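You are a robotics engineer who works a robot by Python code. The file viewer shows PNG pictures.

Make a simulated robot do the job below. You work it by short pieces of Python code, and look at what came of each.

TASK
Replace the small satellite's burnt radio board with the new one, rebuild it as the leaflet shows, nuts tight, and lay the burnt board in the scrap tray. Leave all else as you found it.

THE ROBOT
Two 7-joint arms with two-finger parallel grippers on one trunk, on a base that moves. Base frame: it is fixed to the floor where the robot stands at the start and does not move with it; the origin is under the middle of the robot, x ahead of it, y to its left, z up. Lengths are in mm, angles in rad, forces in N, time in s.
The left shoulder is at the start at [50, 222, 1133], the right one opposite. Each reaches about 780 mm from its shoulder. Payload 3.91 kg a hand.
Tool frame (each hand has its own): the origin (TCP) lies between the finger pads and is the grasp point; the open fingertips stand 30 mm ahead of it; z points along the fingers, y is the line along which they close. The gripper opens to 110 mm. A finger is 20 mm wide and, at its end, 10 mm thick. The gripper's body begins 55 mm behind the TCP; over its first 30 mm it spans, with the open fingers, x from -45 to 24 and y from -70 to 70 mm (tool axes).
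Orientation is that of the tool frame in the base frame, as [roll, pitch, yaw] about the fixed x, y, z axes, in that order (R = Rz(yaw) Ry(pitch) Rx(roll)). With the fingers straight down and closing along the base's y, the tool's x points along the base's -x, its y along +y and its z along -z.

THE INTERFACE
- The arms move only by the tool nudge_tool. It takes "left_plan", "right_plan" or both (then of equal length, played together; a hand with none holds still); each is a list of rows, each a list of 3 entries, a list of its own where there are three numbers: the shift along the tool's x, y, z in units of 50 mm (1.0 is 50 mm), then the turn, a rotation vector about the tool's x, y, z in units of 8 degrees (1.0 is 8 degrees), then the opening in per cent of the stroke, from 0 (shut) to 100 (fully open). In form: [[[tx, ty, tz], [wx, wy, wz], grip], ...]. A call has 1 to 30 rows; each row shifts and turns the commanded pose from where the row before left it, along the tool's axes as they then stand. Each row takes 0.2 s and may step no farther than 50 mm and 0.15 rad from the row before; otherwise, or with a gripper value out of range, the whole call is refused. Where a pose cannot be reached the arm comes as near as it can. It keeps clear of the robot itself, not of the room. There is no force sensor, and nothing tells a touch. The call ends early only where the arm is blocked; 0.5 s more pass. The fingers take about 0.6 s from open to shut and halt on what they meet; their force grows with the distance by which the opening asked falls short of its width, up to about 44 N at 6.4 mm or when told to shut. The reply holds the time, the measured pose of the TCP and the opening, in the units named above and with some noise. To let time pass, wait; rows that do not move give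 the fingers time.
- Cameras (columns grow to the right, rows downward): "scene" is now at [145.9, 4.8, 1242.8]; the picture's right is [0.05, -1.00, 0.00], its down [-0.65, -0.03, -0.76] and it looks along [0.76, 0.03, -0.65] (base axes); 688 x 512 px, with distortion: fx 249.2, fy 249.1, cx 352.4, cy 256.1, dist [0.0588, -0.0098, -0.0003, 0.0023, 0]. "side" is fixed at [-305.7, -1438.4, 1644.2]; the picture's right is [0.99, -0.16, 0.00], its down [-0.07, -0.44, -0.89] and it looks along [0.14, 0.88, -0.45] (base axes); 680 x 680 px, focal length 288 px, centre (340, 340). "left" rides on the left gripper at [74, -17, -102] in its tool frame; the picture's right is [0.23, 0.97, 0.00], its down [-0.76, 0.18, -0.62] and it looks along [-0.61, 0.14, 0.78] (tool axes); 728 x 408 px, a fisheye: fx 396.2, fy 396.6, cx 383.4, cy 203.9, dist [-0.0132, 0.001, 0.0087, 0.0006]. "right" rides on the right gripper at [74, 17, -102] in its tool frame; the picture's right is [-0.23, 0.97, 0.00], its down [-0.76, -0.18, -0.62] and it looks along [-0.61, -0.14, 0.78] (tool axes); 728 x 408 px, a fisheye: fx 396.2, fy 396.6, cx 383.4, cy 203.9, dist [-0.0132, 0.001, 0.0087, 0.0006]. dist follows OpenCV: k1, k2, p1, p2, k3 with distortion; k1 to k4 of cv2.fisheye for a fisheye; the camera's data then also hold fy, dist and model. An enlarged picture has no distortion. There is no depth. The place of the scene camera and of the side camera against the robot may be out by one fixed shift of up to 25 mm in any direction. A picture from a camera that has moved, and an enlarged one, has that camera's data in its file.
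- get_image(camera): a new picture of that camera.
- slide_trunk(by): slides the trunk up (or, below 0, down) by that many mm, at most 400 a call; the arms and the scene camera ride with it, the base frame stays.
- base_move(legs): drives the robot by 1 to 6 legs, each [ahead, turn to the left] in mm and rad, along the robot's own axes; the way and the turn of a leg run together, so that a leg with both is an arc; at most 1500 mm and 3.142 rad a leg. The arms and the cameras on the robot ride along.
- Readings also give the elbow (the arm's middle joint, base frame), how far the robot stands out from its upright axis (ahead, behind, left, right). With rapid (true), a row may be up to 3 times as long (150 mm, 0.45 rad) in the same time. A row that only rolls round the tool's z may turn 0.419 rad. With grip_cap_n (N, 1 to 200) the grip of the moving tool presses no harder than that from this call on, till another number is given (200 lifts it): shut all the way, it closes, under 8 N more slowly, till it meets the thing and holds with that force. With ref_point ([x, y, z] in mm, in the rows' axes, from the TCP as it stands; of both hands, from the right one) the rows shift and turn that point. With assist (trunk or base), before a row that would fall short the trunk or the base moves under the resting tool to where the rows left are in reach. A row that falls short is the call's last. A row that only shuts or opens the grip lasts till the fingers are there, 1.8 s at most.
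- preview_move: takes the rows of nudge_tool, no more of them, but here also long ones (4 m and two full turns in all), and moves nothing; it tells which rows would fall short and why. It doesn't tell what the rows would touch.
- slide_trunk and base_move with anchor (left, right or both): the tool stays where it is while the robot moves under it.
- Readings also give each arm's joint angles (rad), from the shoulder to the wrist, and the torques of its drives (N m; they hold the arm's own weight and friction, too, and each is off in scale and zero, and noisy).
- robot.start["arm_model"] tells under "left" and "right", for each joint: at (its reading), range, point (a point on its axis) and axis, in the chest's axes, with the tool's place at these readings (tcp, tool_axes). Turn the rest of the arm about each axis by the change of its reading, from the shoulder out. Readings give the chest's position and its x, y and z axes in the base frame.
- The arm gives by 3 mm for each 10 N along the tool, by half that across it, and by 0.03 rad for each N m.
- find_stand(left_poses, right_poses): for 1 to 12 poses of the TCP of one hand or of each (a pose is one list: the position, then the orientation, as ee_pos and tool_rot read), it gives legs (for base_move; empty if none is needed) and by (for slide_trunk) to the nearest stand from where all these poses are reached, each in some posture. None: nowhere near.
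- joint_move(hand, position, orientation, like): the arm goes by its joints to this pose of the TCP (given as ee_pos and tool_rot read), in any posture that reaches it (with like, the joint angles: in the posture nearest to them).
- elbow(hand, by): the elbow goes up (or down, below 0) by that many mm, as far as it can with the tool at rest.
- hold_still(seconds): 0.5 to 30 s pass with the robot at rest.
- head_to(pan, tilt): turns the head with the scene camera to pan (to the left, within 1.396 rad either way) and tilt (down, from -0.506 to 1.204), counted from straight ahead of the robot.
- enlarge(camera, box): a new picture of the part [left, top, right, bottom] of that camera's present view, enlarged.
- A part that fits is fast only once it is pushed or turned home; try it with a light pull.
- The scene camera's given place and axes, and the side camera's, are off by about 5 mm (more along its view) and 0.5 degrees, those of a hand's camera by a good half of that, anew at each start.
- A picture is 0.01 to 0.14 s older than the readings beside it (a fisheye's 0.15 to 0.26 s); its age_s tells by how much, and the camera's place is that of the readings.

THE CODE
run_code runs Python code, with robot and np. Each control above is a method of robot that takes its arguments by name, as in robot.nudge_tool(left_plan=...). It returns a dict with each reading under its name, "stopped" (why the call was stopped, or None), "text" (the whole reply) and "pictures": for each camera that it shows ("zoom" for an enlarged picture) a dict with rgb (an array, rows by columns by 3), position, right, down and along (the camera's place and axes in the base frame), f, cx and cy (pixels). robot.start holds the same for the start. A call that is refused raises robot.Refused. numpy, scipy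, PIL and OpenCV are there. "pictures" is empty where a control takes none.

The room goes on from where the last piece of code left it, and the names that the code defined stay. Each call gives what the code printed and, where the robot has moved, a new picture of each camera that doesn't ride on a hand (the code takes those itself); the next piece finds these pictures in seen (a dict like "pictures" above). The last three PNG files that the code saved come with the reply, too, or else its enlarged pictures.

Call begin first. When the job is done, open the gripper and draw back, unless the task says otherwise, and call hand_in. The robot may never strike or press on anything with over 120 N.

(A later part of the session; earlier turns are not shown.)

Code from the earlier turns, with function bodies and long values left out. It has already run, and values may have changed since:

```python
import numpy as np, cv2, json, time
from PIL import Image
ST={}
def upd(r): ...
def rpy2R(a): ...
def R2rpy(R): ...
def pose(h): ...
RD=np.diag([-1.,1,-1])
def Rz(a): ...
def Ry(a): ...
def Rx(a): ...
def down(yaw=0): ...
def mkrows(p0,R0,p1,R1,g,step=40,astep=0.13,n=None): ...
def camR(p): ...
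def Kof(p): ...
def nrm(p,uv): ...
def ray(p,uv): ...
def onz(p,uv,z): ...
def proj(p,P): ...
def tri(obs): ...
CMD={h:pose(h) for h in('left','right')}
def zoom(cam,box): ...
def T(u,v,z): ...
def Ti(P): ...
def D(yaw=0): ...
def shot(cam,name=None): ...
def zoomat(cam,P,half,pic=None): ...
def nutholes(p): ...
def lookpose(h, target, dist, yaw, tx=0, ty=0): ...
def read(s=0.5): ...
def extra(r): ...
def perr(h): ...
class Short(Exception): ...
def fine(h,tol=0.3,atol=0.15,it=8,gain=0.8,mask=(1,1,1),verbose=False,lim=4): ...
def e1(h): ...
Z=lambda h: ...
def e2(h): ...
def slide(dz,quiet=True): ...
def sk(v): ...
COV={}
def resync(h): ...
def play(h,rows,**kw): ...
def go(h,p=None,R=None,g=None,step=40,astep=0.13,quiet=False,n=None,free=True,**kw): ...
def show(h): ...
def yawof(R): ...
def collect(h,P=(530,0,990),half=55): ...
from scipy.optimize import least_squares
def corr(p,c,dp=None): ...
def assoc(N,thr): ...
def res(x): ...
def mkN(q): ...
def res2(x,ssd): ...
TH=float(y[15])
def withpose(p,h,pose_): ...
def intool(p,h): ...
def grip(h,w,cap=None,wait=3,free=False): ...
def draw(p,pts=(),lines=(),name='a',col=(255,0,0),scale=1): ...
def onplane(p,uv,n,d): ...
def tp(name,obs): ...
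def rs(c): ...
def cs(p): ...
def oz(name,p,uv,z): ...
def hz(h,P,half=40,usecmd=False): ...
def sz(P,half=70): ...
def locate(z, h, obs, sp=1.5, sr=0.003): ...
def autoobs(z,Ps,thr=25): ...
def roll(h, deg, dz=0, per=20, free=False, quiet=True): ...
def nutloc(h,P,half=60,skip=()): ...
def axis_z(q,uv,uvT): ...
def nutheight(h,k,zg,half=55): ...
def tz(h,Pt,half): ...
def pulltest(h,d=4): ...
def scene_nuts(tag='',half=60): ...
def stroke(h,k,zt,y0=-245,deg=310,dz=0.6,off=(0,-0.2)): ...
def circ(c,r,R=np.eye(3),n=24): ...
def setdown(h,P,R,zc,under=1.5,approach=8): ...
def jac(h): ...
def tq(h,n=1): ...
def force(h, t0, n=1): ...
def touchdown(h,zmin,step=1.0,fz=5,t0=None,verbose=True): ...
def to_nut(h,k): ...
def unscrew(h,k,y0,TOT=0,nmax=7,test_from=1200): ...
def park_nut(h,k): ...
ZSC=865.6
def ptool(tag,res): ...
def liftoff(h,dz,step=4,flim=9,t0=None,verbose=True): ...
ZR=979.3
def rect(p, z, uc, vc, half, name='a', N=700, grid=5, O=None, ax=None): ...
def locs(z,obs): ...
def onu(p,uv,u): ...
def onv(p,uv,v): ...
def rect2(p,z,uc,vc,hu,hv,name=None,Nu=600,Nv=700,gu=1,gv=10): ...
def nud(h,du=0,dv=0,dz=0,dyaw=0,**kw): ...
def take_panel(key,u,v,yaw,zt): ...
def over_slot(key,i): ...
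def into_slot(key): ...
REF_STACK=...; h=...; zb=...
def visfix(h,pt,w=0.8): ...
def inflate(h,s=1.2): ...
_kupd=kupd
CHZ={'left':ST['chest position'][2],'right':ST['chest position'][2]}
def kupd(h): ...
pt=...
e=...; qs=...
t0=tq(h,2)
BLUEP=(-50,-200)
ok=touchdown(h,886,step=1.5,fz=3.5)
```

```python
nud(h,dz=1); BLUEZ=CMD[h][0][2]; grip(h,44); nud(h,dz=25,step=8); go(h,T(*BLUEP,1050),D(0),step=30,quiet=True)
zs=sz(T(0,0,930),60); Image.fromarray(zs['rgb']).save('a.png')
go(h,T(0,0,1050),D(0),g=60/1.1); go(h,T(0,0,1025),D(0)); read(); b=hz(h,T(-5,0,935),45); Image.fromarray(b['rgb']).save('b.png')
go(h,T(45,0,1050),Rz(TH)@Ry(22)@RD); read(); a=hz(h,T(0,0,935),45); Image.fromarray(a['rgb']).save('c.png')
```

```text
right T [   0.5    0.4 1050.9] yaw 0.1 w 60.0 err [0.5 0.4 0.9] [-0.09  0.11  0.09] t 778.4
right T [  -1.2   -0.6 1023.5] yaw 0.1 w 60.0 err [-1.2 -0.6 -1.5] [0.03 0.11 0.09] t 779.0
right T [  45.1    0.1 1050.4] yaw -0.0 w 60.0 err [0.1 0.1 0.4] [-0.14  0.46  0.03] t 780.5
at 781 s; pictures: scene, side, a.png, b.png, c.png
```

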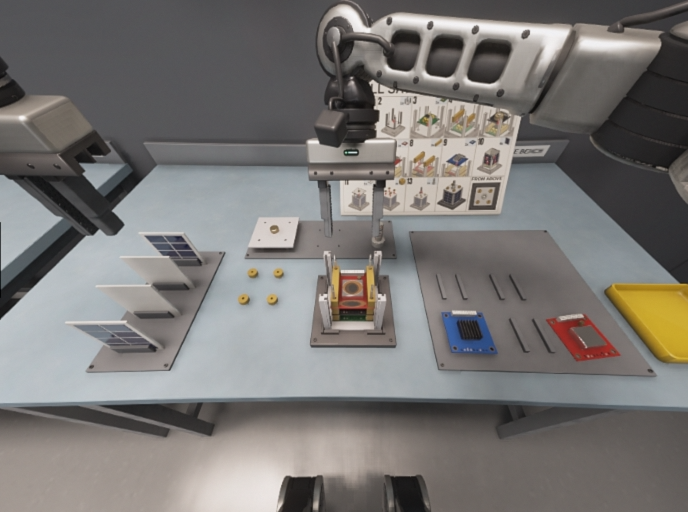

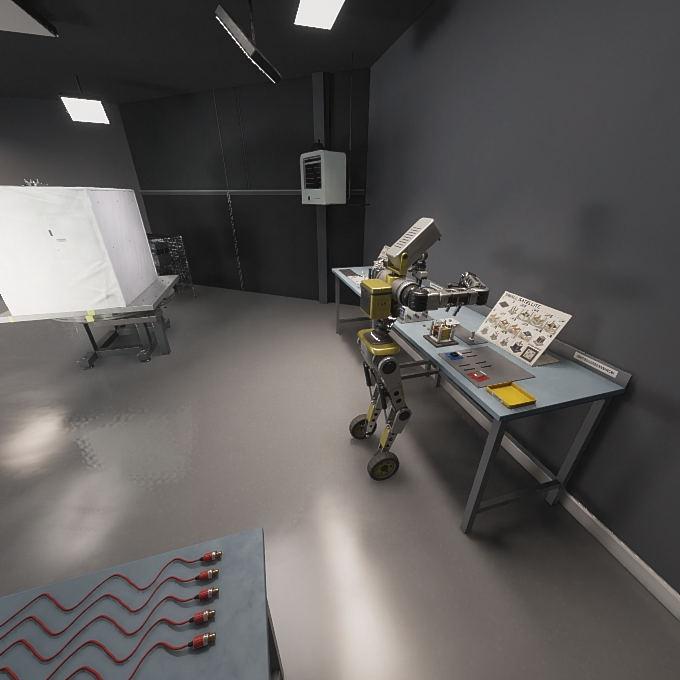

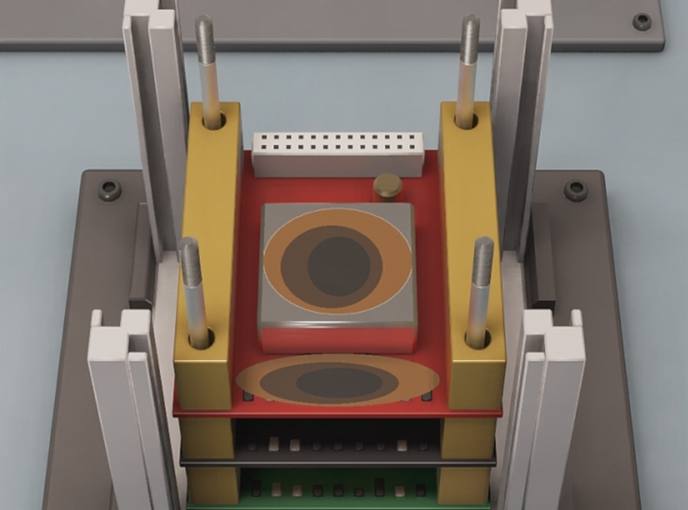

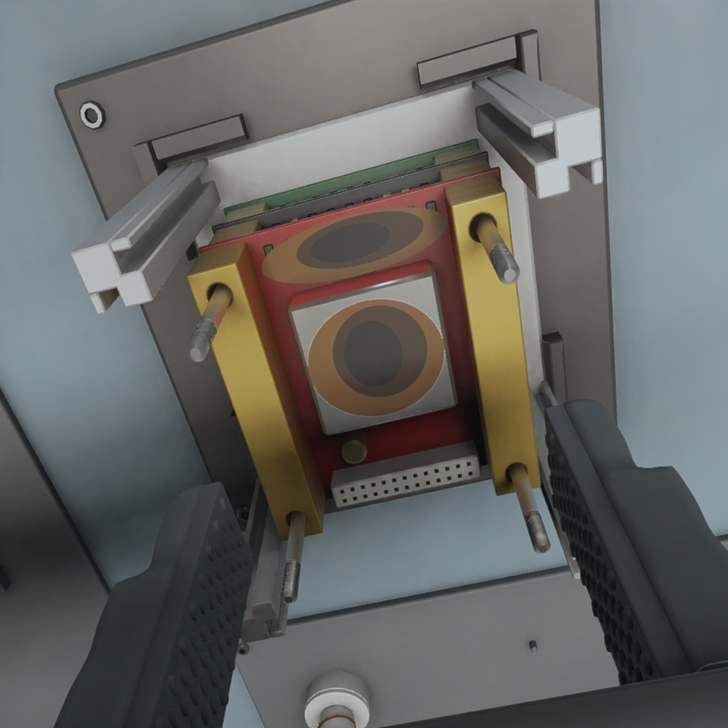

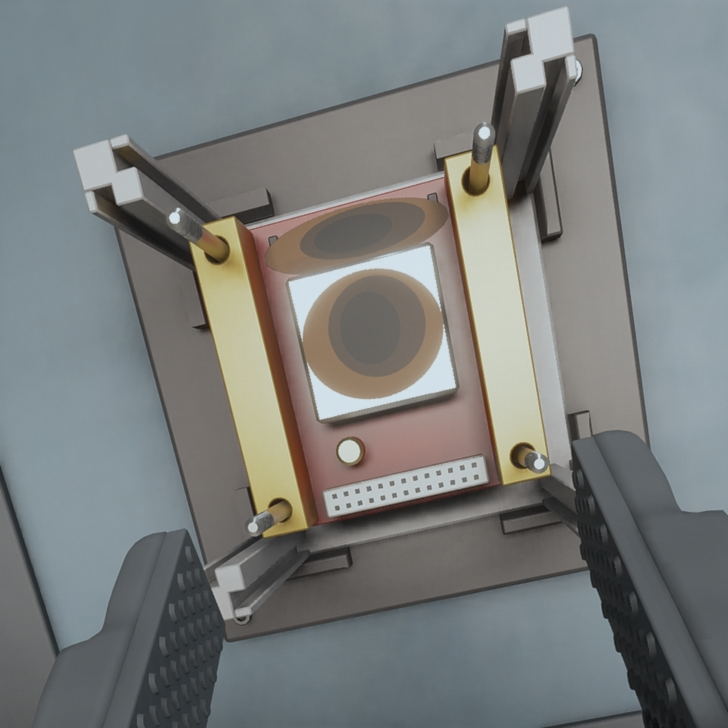

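```python
b2,_,e=locate(b,h,[((92,114),T(-66,-66,ZSC)),((196,356),T(-30,-30,ZR)),((510,276),T(-30,30,ZR)),((290,597),T(30,-30,ZR)),((542,548),T(30,30,ZR)),((73,251),T(-50,-50,966.3)),((598,107),T(-50,50,966.3))]); print(e)
a2,_,e=locate(a,h,[((174,217),T(-30,-30,ZR)),((485,131),T(-30,30,ZR)),((253,527),T(30,-30,ZR)),((539,463),T(30,30,ZR)),((73,150),T(-50,-50,966.3)),((568,6),T(-50,50,966.3))]); print(e)
s2_,e=locs(zs,[((108,188),T(66,66,ZSC)),((576,188),T(66,-66,ZSC)),((88,360),T(-50,50,966.3)),((585,360),T(-50,-50,966.3)),((188,241),T(-30,30,ZR)),((484,241),T(-30,-30,ZR))]); print(e)
tp('can FL top',[(b2,(434,274)),(a2,(432,243)),(s2_,(257,324))])
tp('can FR top',[(b2,(289,309)),(a2,(287,279)),(s2_,(418,324))])
tp('can BL top',[(b2,(457,404)),(a2,(457,388)),(s2_,(261,203))])
tp('can BR top',[(b2,(326,436)),(a2,(320,421)),(s2_,(411,203))])
tp('spacer L front inner',[(b2,(451,205)),(a2,(444,157)),(s2_,(227,361))])
tp('spacer L front outer',[(b2,(505,191)),(a2,(498,144)),(s2_,(174,361))])
tp('spacer L back inner',[(b2,(496,495)),(a2,(504,485)),(s2_,(240,101))])
tp('red FL',[(b2,(499,167)),(s2_,(173,412))])
tp('sma',[(b2,(354,452)),(a2,(349,451)),(s2_,(388,184))])
_=rect(a2,942.4,0,0,42,'a'); REF_RED=a2
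```

```text
2.5509211573623816
1.1322399250253739
1.4152107811162298
can FL top [-21.4  17.9 934.3] [0.39, 0.2, 0.33]
can FR top [-21.7 -17.5 934.6] [0.27, 0.33, 0.41]
can BL top [ 11.2  17.8 935. ] [0.2, 0.47, 0.47]
can BR top [ 11.5 -17.1 935.1] [0.54, 0.22, 0.37]
spacer L front inner [-36.2  23.7 943. ] [0.09, 0.09, 0.11]
spacer L front outer [-36.   35.3 942.5] [0.09, 0.17, 0.08]
spacer L back inner [ 35.5  23.8 943. ] [0.19, 0.16, 0.1]
red FL [-36.9  36.9 922. ] [0.01, 0.01]
sma [ 20.  -11.8 930.7] [0.29, 0.13, 0.24]
at 781 s; pictures: a.png
```

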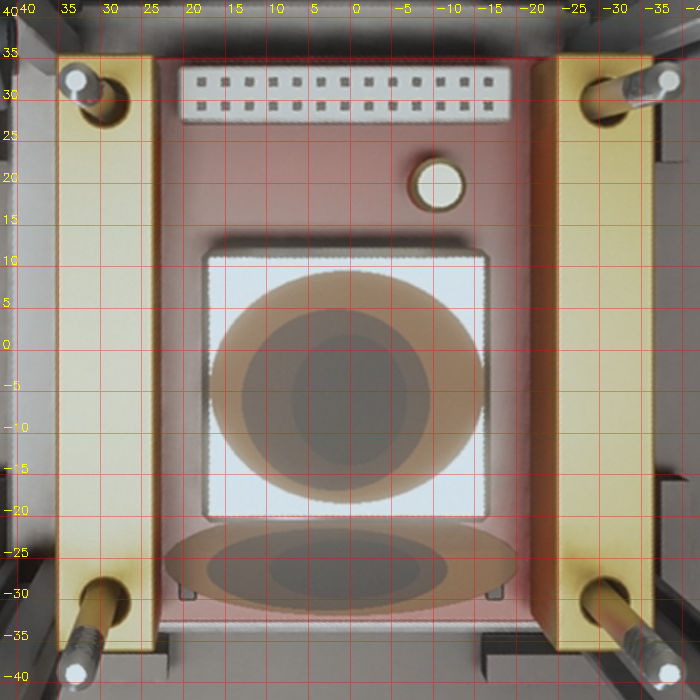

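```python
go(h,T(0,-20,1050),D(0),g=21/1.1,quiet=True); go(h,T(0,-29.8,1020),D(0)); go(h,T(0,-29.8,985),D(0),step=10); go(h,T(0,-29.8,970),D(0),step=4)
ok=touchdown(h,962,step=1,fz=3); print(ok)
nud(h,dz=2.3); read(); t0=tq(h,2); show(h)
z=hz(h,T(-5,-25,940),35); Image.fromarray(z['rgb']).save('a.png')
```

```text
right T [  -0.8  -29.4 1019.7] yaw -0.0 w 21.1 err [-0.8  0.4 -0.3] [ 0.15 -0.06 -0.03] t 782.9
right T [ -0.5 -29.1 985.1] yaw -0.0 w 21.1 err [-0.5  0.7  0.1] [ 0.15 -0.17 -0.03] t 784.0
right T [  1.3 -29.3 969.4] yaw -0.0 w 21.1 err [ 1.3  0.5 -0.6] [ 0.15 -0.06 -0.03] t 785.1
   z 968.9 meas 968.3 F [-0.2 -0.2  1.1]
   z 967.9 meas 966.6 F [-0.2 -0.3  1.2]
   z 966.9 meas 966.6 F [ 0.4 -0.1  0.1]
   z 965.9 meas 966.6 F [ 0.5 -0.1  0.4]
   z 964.9 meas 964.9 F [ 0.2 -0.4  1.8]
   z 963.9 meas 964.9 F [-0.4 -1.   5.6]
True
right T [  0.9 -29.1 965.1] yaw -0.0 w 21.0 err [ 0.8  0.7 -1.1] [ 0.15 -0.17 -0.02] t 789.4
at 789 s; pictures: scene, side, a.png
```

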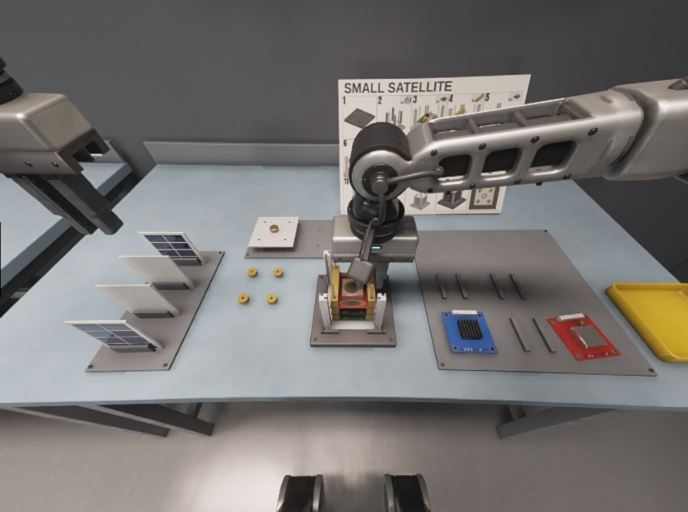

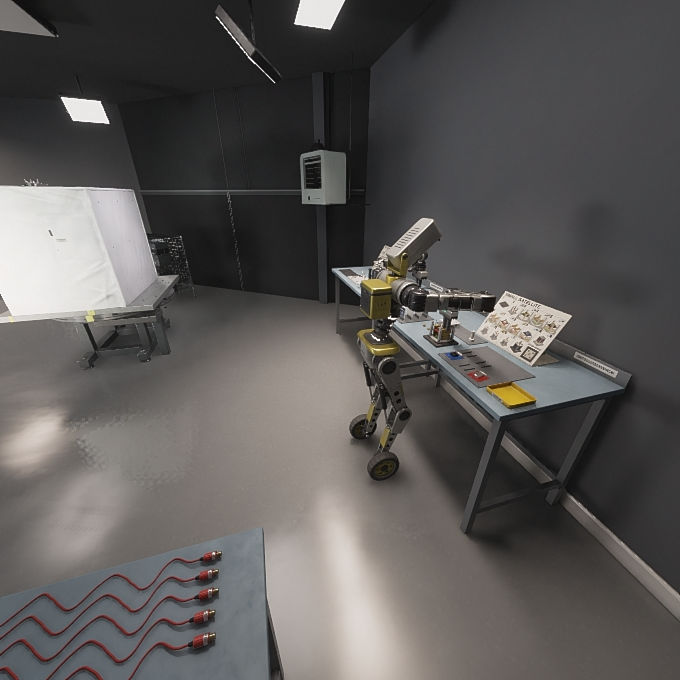

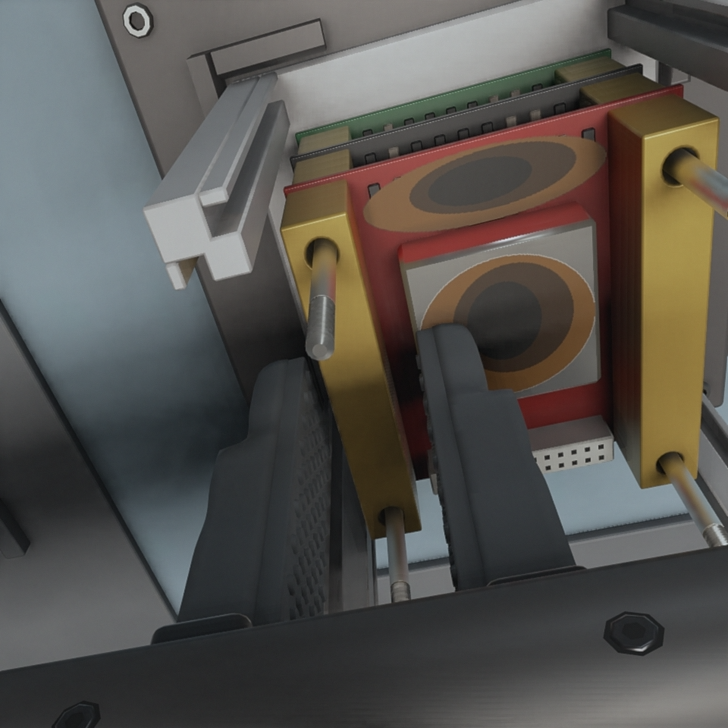

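```python
SP={'R':(150,-255),'L':(150,-190)}; SPZ={}
def take_spacer(k):
    t0=tq(h,2); w=grip(h,0,cap=35,wait=6); print('w',w,force(h,t0,2).round(1)); assert 8<w<13
    z0=CMD[h][0][2]
    ok=liftoff(h,4,step=2,t0=t0)
    if ok: ok=liftoff(h,64,step=8,t0=t0)
    assert ok
    nud(h,dz=15,free=True); read(); z=tz(h,[0,0,28],36); Image.fromarray(z['rgb']).save('a.png')
    zc=z0-922+854.3; P=SP[k]
    go(h,T(*P,1050),D(0),step=25,quiet=True); go(h,T(*P,zc+22),D(0),step=25,quiet=True); go(h,T(*P,zc+6),D(0),step=5)
    ok=touchdown(h,zc-6,step=1.2,fz=3.5); assert ok
    nud(h,dz=0.8); SPZ[k]=CMD[h][0][2]; grip(h,22); nud(h,dz=20,step=6); read(); z=hz(h,T(*P,875),40); Image.fromarray(z['rgb']).save('b.png')
    go(h,T(*P,1050),D(0),step=30,quiet=True)
take_spacer('R')
```

```text
w 10.9 [-0.  -0.  -0.3]
   z 968.2 err [ 2.1 -0.2  0.3] F [ 0.  -1.5 -2.2]
   z 970.2 err [ 0.5 -0.5 -0.7] F [ 0.5 -1.9 -2.4]
   z 978.2 err [-0.4  0.4 -2.2] F [-0.1 -2.3 -2.4]
   z 986.2 err [ 0.6  0.1 -1.4] F [ 0.  -1.8 -2.6]
   z 994.2 err [-0.5  0.6  0.2] F [ 0.2 -0.1 -1.4]
   z 1002.2 err [ 0.4 -0.5 -0.1] F [-0.3 -0.6  0.4]
   z 1010.2 err [ 0.1  0.6 -0.5] F [ 0.1 -1.2 -2. ]
   z 1018.2 err [ 1.6  0.9 -0.6] F [-0.1 -2.  -2.2]
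   z 1026.2 err [-1.   2.7 -0. ] F [ 0.1  0.5 -2.5]
   z 1034.2 err [ 0.8  0.2 -0.3] F [-0.4  0.5 -1.5]
right T [ 150.5 -255.9  904.3] yaw -0.1 w 10.9 err [ 0.5 -0.9 -0.2] [ 0.15 -0.   -0.08] t 808.8
   z 903.3 meas 903.3 F [-0.6  0.2  1. ]
   z 902.1 meas 901.9 F [-0.8  0.2  1.4]
   z 900.9 meas 900.9 F [-0.4 -0.   1.3]
   z 899.7 meas 900.3 F [-0.5 -0.   0.9]
   z 898.5 meas 899.8 F [-0.4  0.1  1.9]
   z 897.3 meas 899.9 F [-0.9 -0.1  3.4]
   z 896.1 meas 899.9 F [ 0.2 -0.3  6.3]
at 817 s; pictures: scene, side, a.png, b.png
```

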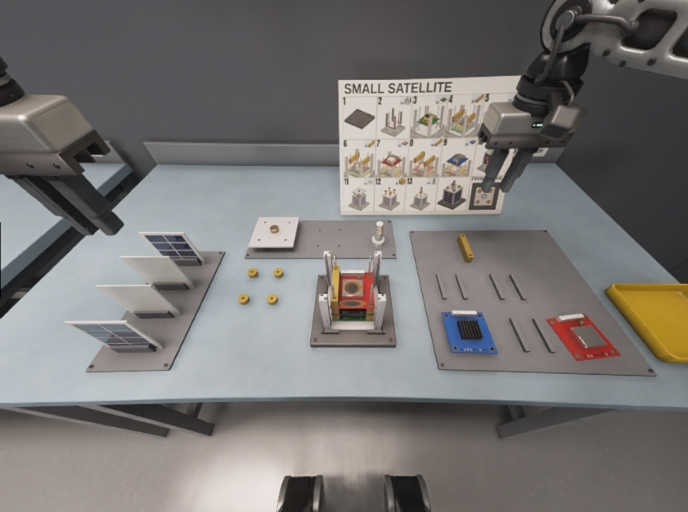

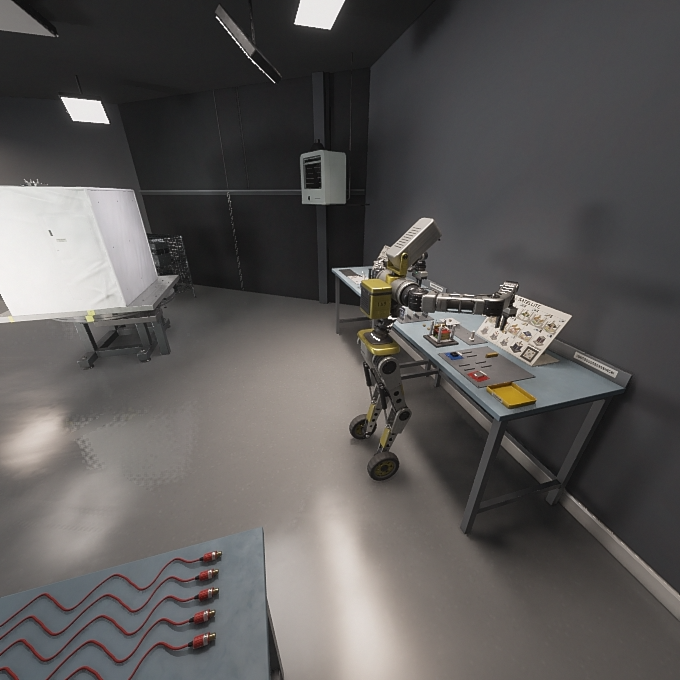

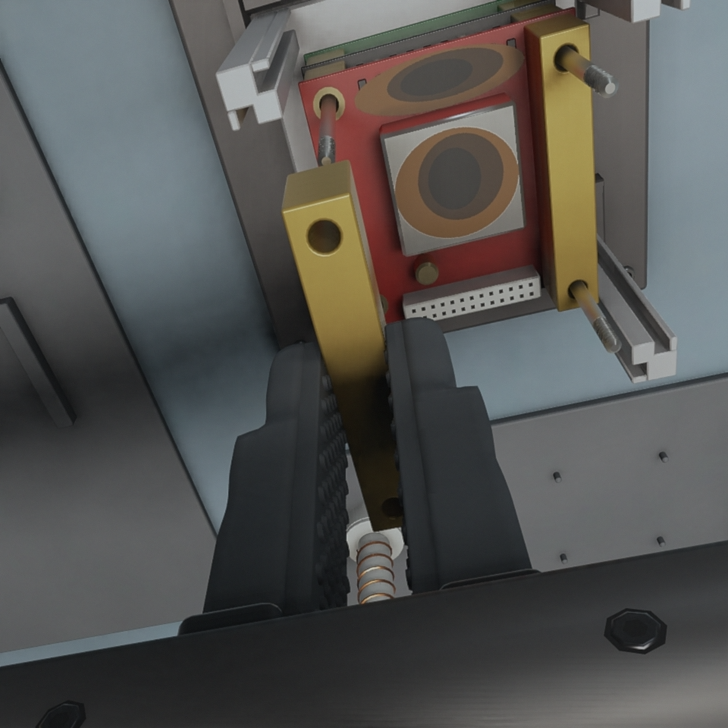

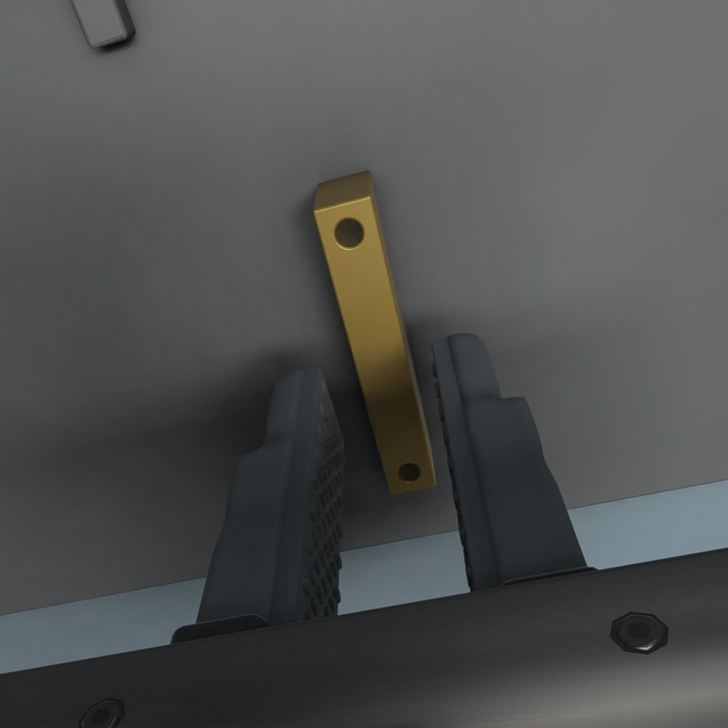

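```python
go(h,T(0,29.5,1050),D(0),g=21/1.1,quiet=True); go(h,T(0,29.5,1020),D(0)); go(h,T(0,29.5,985),D(0),step=10); go(h,T(0,29.5,970),D(0),step=4)
ok=touchdown(h,961,step=1,fz=3); print(ok); assert ok and CMD[h][0][2]<967.5
nud(h,dz=2.3); read(); show(h)
take_spacer('L')
```

```text
right T [  -1.4   29.5 1022.1] yaw -0.0 w 21.8 err [-1.4  0.   2.1] [ 0.09 -0.23 -0.03] t 819.8
right T [  1.6  29.7 985.6] yaw -0.0 w 21.8 err [1.6 0.2 0.6] [ 0.09 -0.23 -0.03] t 821.1
right T [  0.9  28.2 971.2] yaw -0.0 w 21.8 err [ 0.9 -1.3  1.2] [-0.02 -0.23 -0.03] t 822.3
   z 969.3 meas 968.6 F [-0.1 -0.1  0.8]
   z 968.3 meas 968.4 F [-0.1 -0.5  0.9]
   z 967.3 meas 968.3 F [ 0.1 -0.3  0.5]
   z 966.3 meas 969.2 F [ 0.1 -0.2  0.4]
   z 965.3 meas 964.9 F [-0.1 -0.2  1.2]
   z 964.3 meas 964.7 F [-0.4 -0.4  3.1]
True
right T [ -0.1  30.2 967.4] yaw -0.0 w 21.8 err [-0.2  0.9  0.8] [ 0.09 -0.23 -0.02] t 826.4
w 10.9 [ 0.3 -0.1 -0.1]
   z 968.6 err [-1.   0.5  0.5] F [ 0.3  0.5 -1.1]
   z 970.6 err [0.2 0.8 0.3] F [ 0.4  0.3 -0.6]
   z 978.6 err [-1.4  1.2 -0.3] F [ 0.4  0.5 -0.4]
   z 986.6 err [-1.3  1.1 -1.2] F [ 0.5  0.5 -1.2]
   z 994.6 err [-0.2  0.6  0.6] F [ 0.4  0.5 -0.8]
   z 1002.6 err [-0.6 -0.5  0.7] F [ 0.2  0.5 -0.1]
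   z 1010.6 err [-0.  -0.7  0.8] F [ 0.1  0.4 -1.1]
   z 1018.6 err [-1.6 -0.7  1.2] F [ 0.3  0.1 -0.1]
   z 1026.6 err [-0.6 -1.9 -0. ] F [-0.   0.5 -0.6]
   z 1034.6 err [ 0.4 -2.   0.6] F [ 0.1  0.1 -0.5]
right T [ 149.8 -189.1  905.3] yaw -0.0 w 10.9 err [-0.2  0.9  0.4] [ 0.09 -0.23 -0.03] t 845.9
   z 903.8 meas 902.4 F [-0.3 -0.4  0.6]
   z 902.6 meas 903.3 F [-0.4 -0.1  0.5]
   z 901.4 meas 901.7 F [-0.4 -0.3  0.5]
   z 900.2 meas 899.8 F [0.3 0.1 0.2]
   z 899.0 meas 900.7 F [ 0.9 -0.1  1.7]
   z 897.8 meas 900.7 F [-0.5 -1.8  5.8]
at 854 s; pictures: scene, side, a.png, b.png
```

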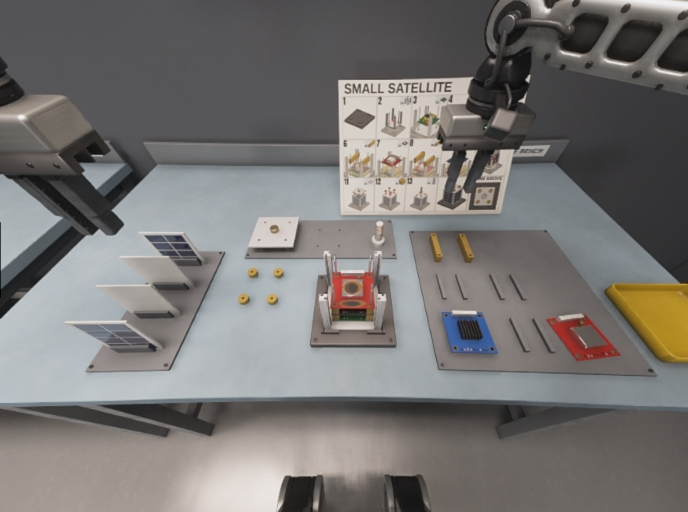

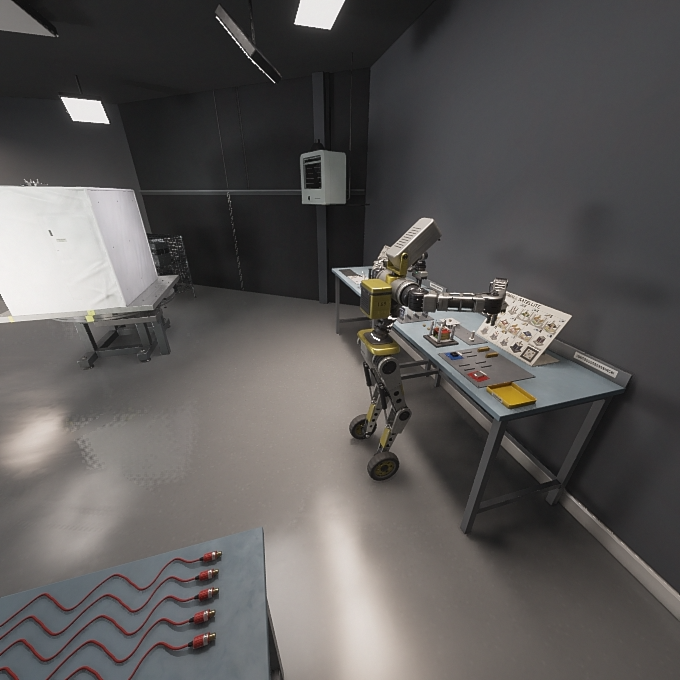

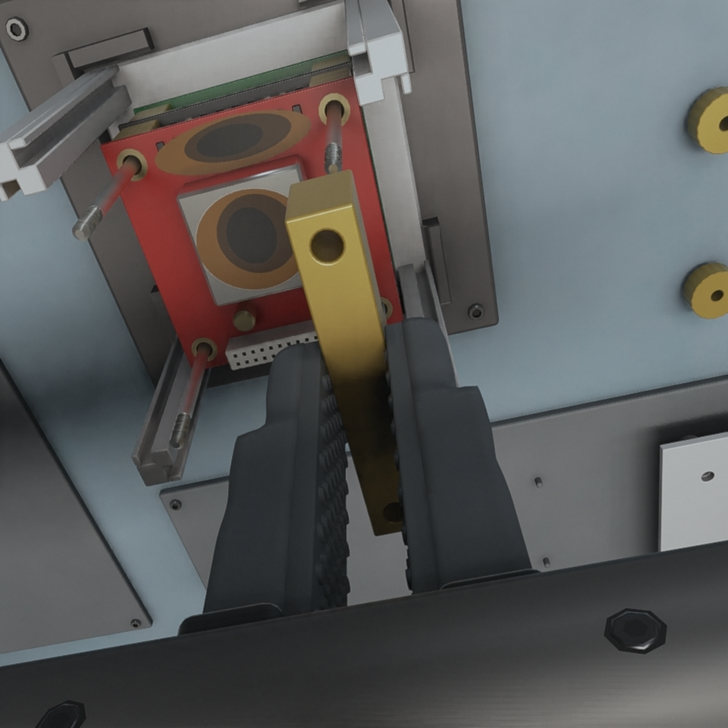

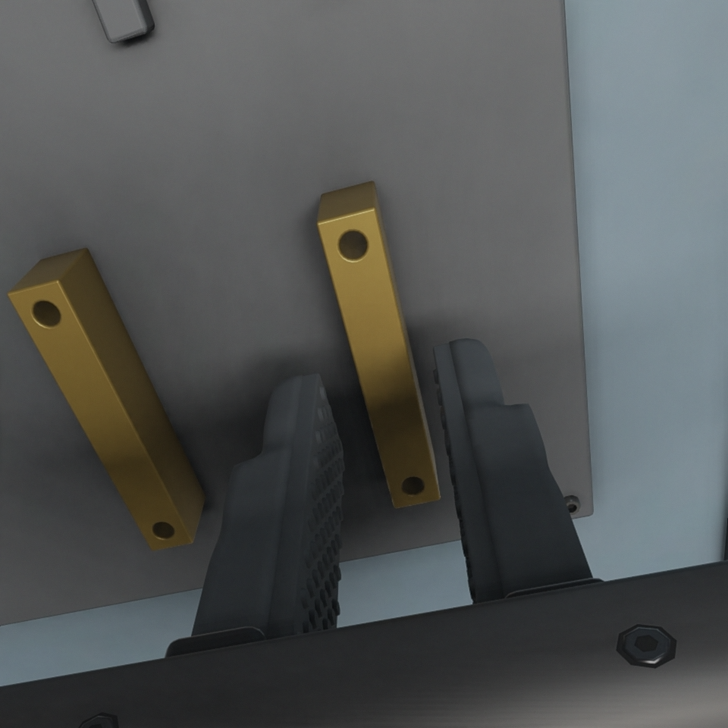

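```python
go(h,T(-2,0,1050),D(0),g=47/1.1,quiet=True); go(h,T(-2,0,1015),D(0)); go(h,T(-2,0,975),D(0),step=10); go(h,T(-2,0,958),D(0),step=4)
go(h,T(-2,0,954.5),D(0),step=2); t0=tq(h,2)
w=grip(h,0,cap=25,wait=6); print('w',w,force(h,t0,2).round(1)); assert 33<w<37
zr0=hz(h,T(-10,0,925),50); Image.fromarray(zr0['rgb']).save('a.png')
ok=liftoff(h,4,step=2,t0=t0)
if ok: ok=liftoff(h,64,step=8,t0=t0)
assert ok
nud(h,dz=25,free=True,step=12); BURNP=(48,-310)
go(h,T(*BURNP,1045),D(0),step=25,quiet=True); go(h,T(*BURNP,920),D(0),step=25,quiet=True); go(h,T(*BURNP,901),D(0),step=5)
ok=touchdown(h,886,step=1.5,fz=3.5); assert ok
nud(h,dz=1); BURNZ=CMD[h][0][2]; grip(h,48); nud(h,dz=25,step=8); go(h,T(*BURNP,980),D(0),step=30,quiet=True)
zs=sz(T(0,0,920),60); Image.fromarray(zs['rgb']).save('b.png')
go(h,T(-52,-389,960),D(8),g=70/1.1); read(); n1=hz(h,T(-52,-389,858),42); Image.fromarray(n1['rgb']).save('c.png')
```

```text
right T [  -1.6    0.4 1015.4] yaw -0.2 w 46.9 err [0.4 0.4 0.4] [-0.03 -0.29 -0.2 ] t 856.5
right T [ -2.   -0.8 974.5] yaw -0.1 w 46.9 err [ 0.  -0.8 -0.5] [ 0.03 -0.23 -0.08] t 857.8
right T [ -2.2   0.1 958.3] yaw -0.2 w 46.9 err [-0.2  0.1  0.3] [ 0.03 -0.17 -0.2 ] t 859.1
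right T [ -1.1   0.4 954.1] yaw -0.2 w 46.9 err [ 0.9  0.4 -0.4] [ 0.03 -0.17 -0.2 ] t 859.8
w 35.0 [ 0.1  0.3 -0.4]
   z 956.4 err [-0.1 -0.1 -0. ] F [ 0.4  0.4 -1.6]
   z 958.4 err [-0.2  1.   0.4] F [ 0.2  0.2 -1.7]
   z 966.4 err [-0.7 -0.9 -0.2] F [ 0.4  0.7 -1.7]
   z 974.4 err [-0.7  0.4 -0.4] F [ 0.2  0.4 -2.6]
   z 982.4 err [-0.2 -0.9 -1.4] F [ 0.4  0.4 -2.1]
   z 990.4 err [-0.6  0.2  1.5] F [ 0.1  0.4 -1.2]
   z 998.4 err [ 0.4 -0.  -0.7] F [ 0.3  0.7 -2.6]
   z 1006.4 err [-1.1 -1.   0.1] F [ 0.3  0.6 -2.2]
   z 1014.4 err [-0.6  0.3  0.7] F [ 0.2  0.7 -1.3]
   z 1022.4 err [-1.5 -1.  -0. ] F [-0.   0.1 -1.8]
right T [  47.4 -310.8  900.6] yaw -0.1 w 35.0 err [-0.6 -0.8 -0.4] [-0.03 -0.17 -0.14] t 880.1
   z 899.4 meas 902.2 F [-0.5  0.   1. ]
   z 897.9 meas 899.7 F [-0.1  0.   0.8]
   z 896.4 meas 897.9 F [-0.6  0.3  2.1]
   z 894.9 meas 897.7 F [ 0.6 -0.   3.4]
   z 893.4 meas 897.6 F [-1.1 -0.3  8.5]
right T [ -53.6 -389.5  959.2] yaw 8.0 w 70.2 err [-1.6 -0.5 -0.8] [ 0.13 -0.27 -0.  ] t 887.9
at 888 s; pictures: scene, side, a.png, b.png, c.png
```

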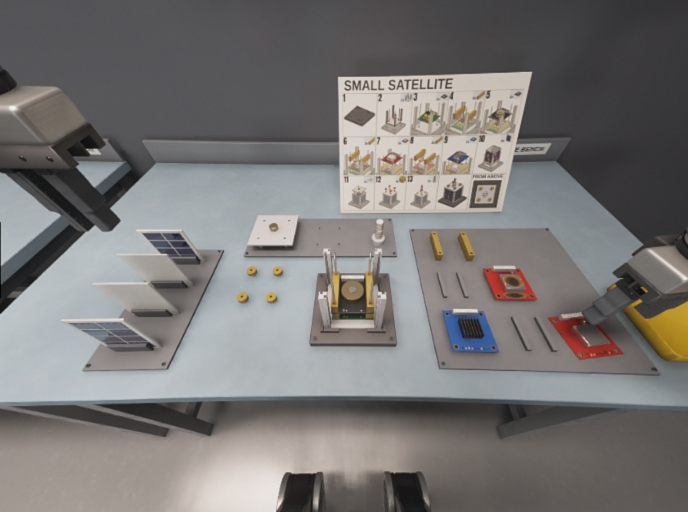

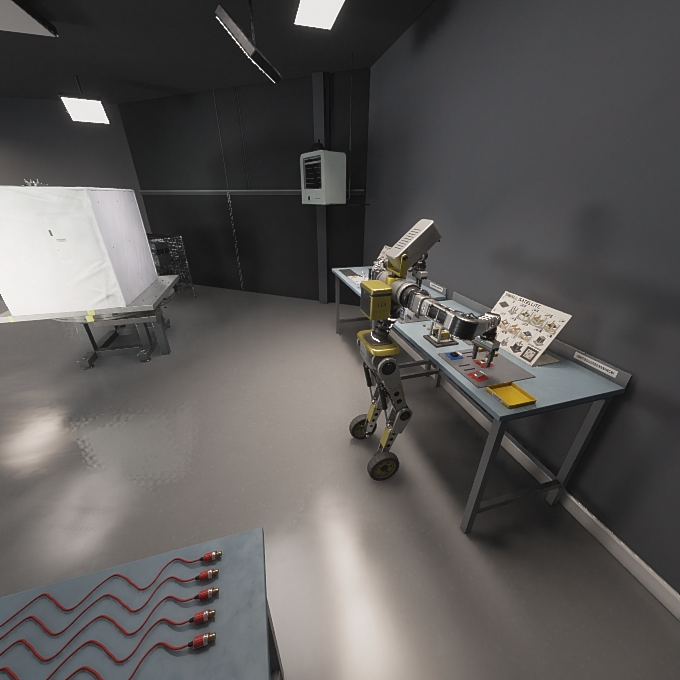

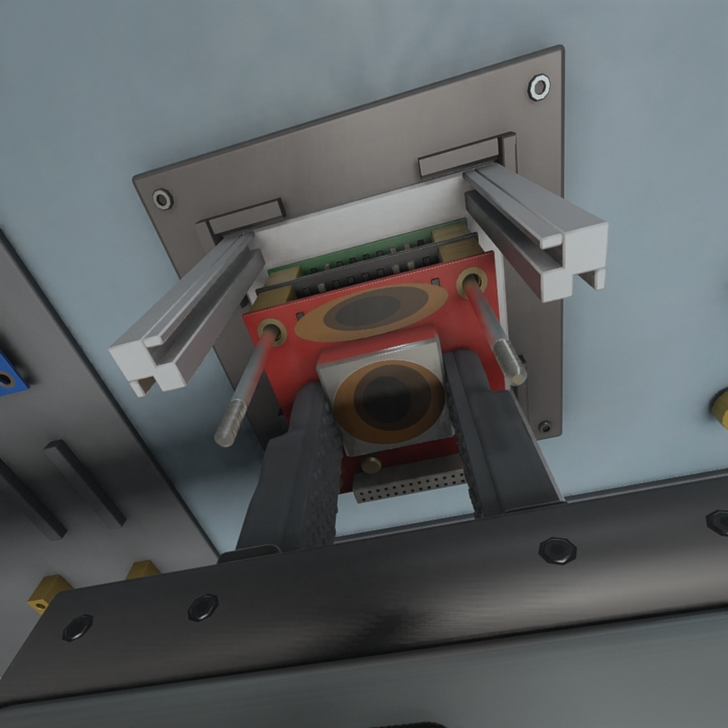

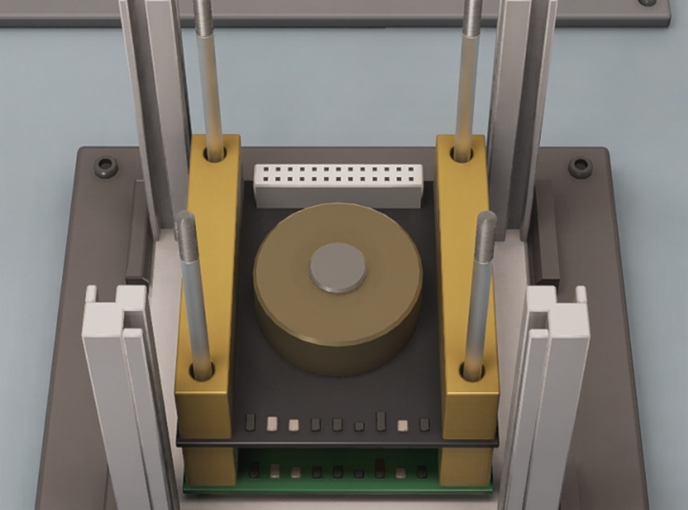

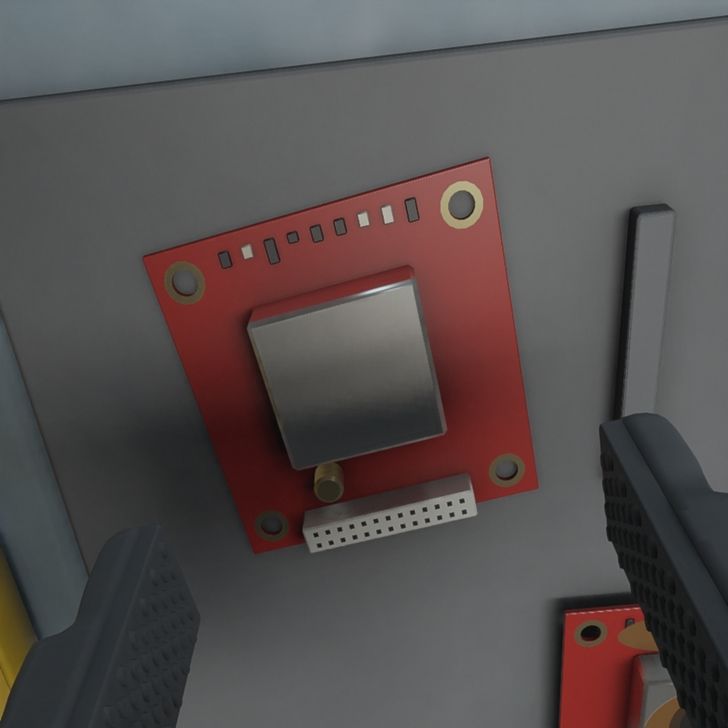

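```python
def fitsq(p,uvs,pts,x0,frame='T',zprior=None):
    # pose (u,v,z,yaw) of a flat part from picture points
    def W(x): return [T(*(np.r_[x[0],x[1],x[2]]+Rz(x[3])@np.array(q,float))) for q in pts]
    def r_(x): return np.r_[(proj(p,W(x))-np.array(uvs)).ravel()/0.7,[] if zprior is None else [(x[2]-zprior[0])/zprior[1]]]
    s=least_squares(r_,x0); return s.x,np.abs(r_(s.x)).max()*.7
H4=[(-30,30,0),(-30,-30,0),(30,30,0),(30,-30,0)]
xn,e=fitsq(n1,[(461.5,204.5),(184.5,283),(506.5,469),(270.5,525)],H4,[-52,-389,856,8]); print(xn,e)
c=np.r_[xn[:2],0]+Rz(xn[3])@[-2,0,0]
go(h,T(c[0],c[1],920),D(xn[3]),g=47/1.1,step=15); go(h,T(c[0],c[1],895),D(xn[3]),step=6); go(h,T(c[0],c[1],890),D(xn[3]),step=2)
ok=touchdown(h,883,step=1,fz=3); print(ok); nud(h,dz=2.8); read(); show(h)
n2=hz(h,T(c[0]-8,c[1],860),45); Image.fromarray(n2['rgb']).save('c.png')
```

```text
[ -51.022 -394.064  858.095    8.914] 0.8143706896845515
right T [ -52.6 -394.6  920.8] yaw 9.1 w 46.7 err [ 0.4 -0.2  0.8] [ 0.04 -0.05  0.23] t 889.4
right T [ -52.5 -394.2  895.8] yaw 8.9 w 46.7 err [0.5 0.2 0.8] [ 0.15  0.02 -0.06] t 890.9
right T [ -53.3 -394.3  891. ] yaw 9.0 w 46.7 err [-0.3  0.1  1. ] [0.2  0.03 0.06] t 891.7
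   z 889.2 meas 889.8 F [-0.4 -0.   1.5]
   z 888.2 meas 889.5 F [-0.4  0.3  1.2]
   z 887.2 meas 889.1 F [-0.1 -0.1  0.9]
   z 886.2 meas 888.8 F [-0.1 -0.1  1.4]
   z 885.2 meas 888.8 F [-1.  -0.3  6.2]
True
right T [ -53.8 -394.5  888. ] yaw 8.9 w 46.7 err [-0.7 -0.1  0. ] [ 0.15  0.02 -0.06] t 895.3
at 895 s; pictures: scene, side, c.png
```

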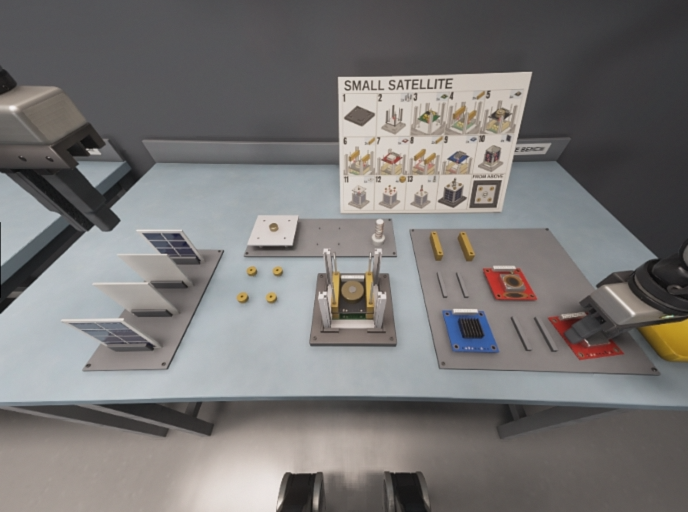

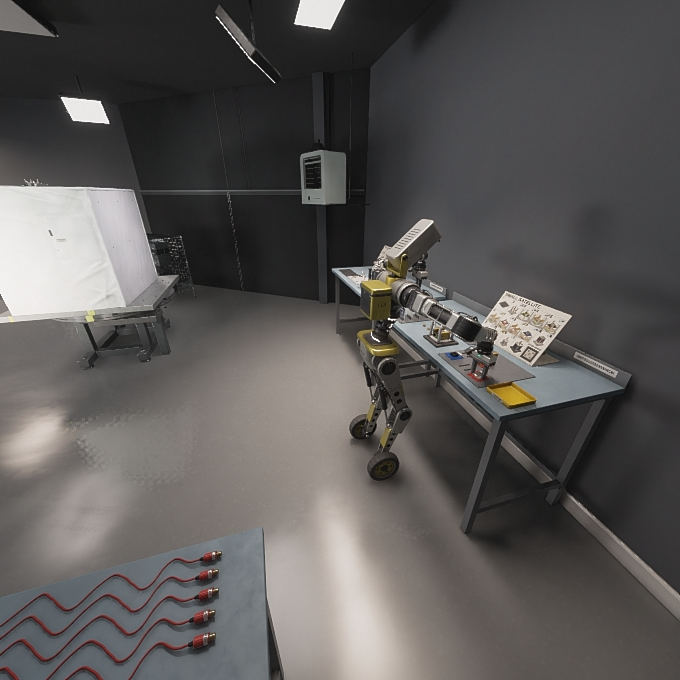

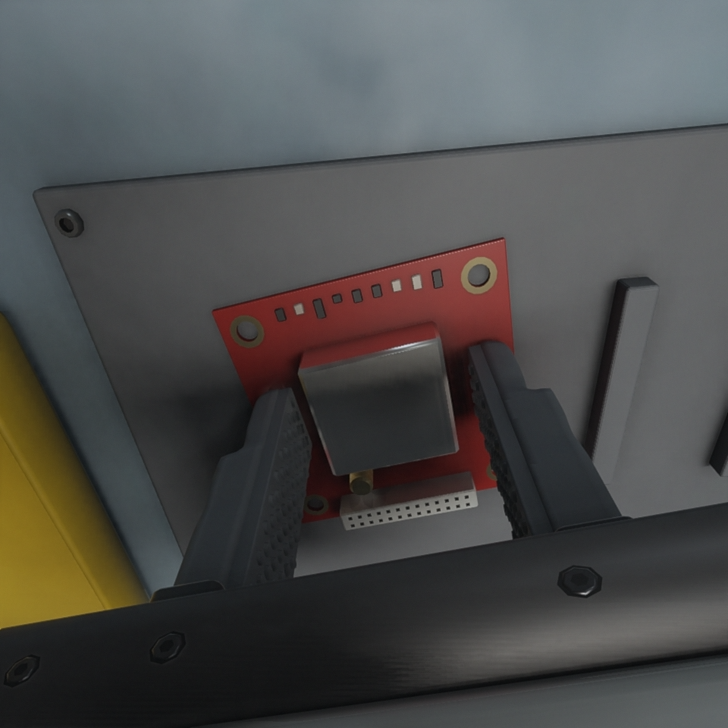

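```python
t0=tq(h,2); w=grip(h,0,cap=25,wait=6); print('w',w,force(h,t0,2).round(1)); assert 33<w<37
nud(h,dz=10,step=3); nud(h,dz=150,step=25,free=True)
go(h,T(-2,-100,1048),D(0),step=25,quiet=True); go(h,T(-2,0,1048),D(0),step=15); go(h,T(-2,0,1028),D(0),step=6); go(h,T(-2,0,1018),D(0),step=3); read()
zi=hz(h,T(-25,0,975),45); Image.fromarray(zi['rgb']).save('a.png')
zs=sz(T(-10,0,975),55); Image.fromarray(zs['rgb']).save('b.png')
```

```text
w 35.0 [ 0.1 -0.1  0.4]
right T [  -1.    -1.8 1047.8] yaw 0.3 w 35.0 err [ 1.  -1.8 -0.2] [-0.32  0.23  0.26] t 905.7
right T [  -1.8   -1.3 1028.3] yaw 0.3 w 35.0 err [ 0.2 -1.3  0.3] [-0.32  0.23  0.26] t 906.7
right T [  -1.7   -1.5 1019.4] yaw 0.3 w 35.0 err [ 0.3 -1.5  1.4] [-0.21  0.23  0.32] t 907.8
at 908 s; pictures: scene, side, a.png, b.png
```

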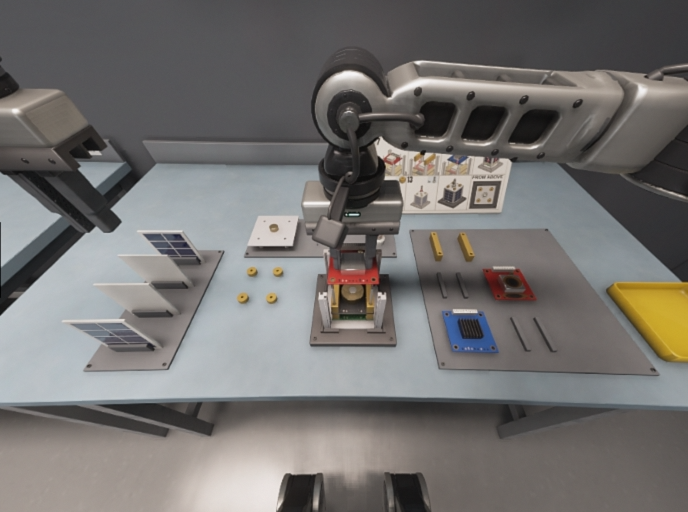

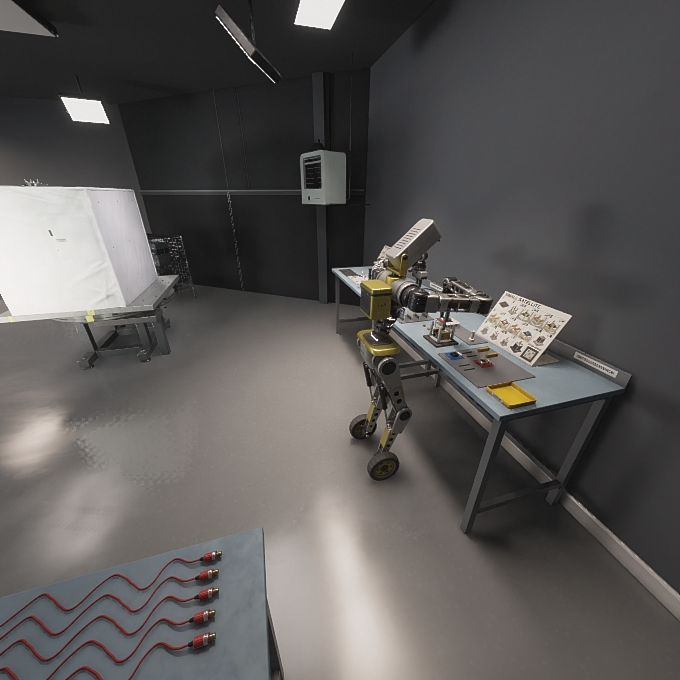

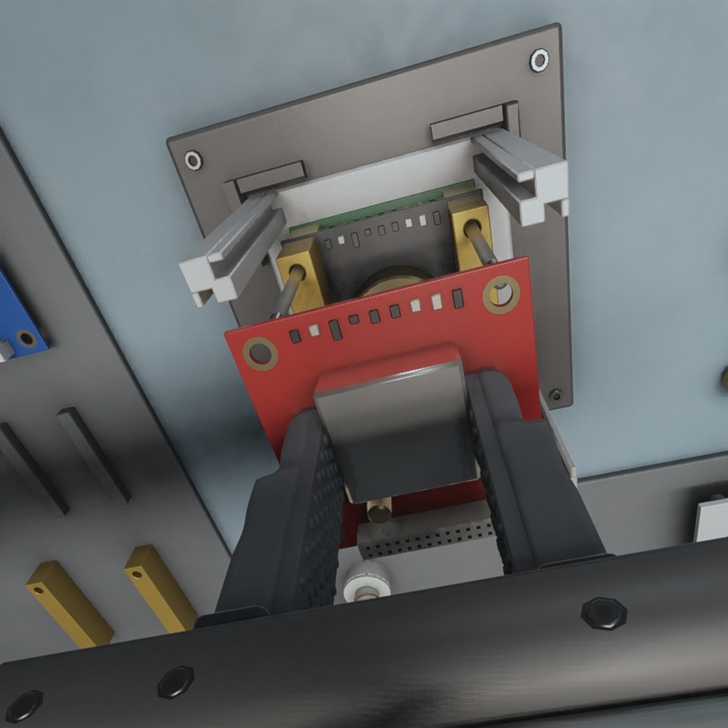

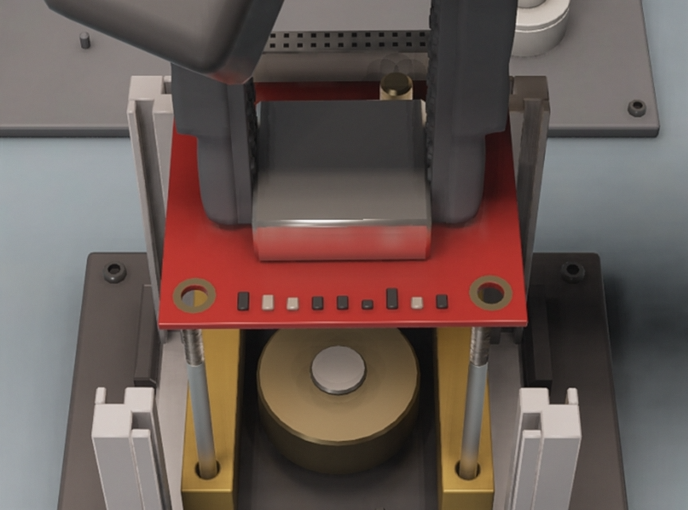

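```python
q,pt,Rt=ptool('n',locate(zi,h,[((193,160),T(-66,-66,ZSC)),((540,60),T(-66,66,ZSC)),((556,395),T(66,66,ZSC)),((178,263),T(-50,-50,966.3)),((568,161),T(-50,50,966.3))]))
qs,e=locs(zs,[((114,270),T(66,66,ZSC)),((573,270),T(66,-66,ZSC)),((92,436),T(-50,50,966.3)),((581,436),T(-50,-50,966.3)),((131,77),T(50,50,966.3)),((547,77),T(50,-50,966.3))]); print(e)
tp('hole FL',[(q,(501.5,293)),(qs,(194.5,295))]); tp('hole FR',[(q,(260,353)),(qs,(491,293))])
print(fitsq(q,[(501.5,293),(260,353)],H4[:2],[0,0,987,0],zprior=(pt[2]-31.6,0.5)))
print(fitsq(qs,[(194.5,295),(491,293)],H4[:2],[0,0,987,0],zprior=(pt[2]-31.6,0.5)))
```

```text
n vis [  -2.93   -1.92 1019.32] cmd [  -1.95   -0.24 1018.37] rot [ 0.1  -0.05  0.4 ] res 0.8
2.1307854522572143
hole FL [-31.   28.6 989.4] [0.01, 0.01]
hole FR [-29.7 -31.2 988.2] [0.15, 0.15]
(array([ -0.074,  -0.829, 987.772,   0.731]), np.float64(0.06718171496559079))
(array([  0.313,  -1.044, 987.913,   0.488]), np.float64(0.3742655039304452))
at 908 s; pictures: none, as the robot has not moved
```

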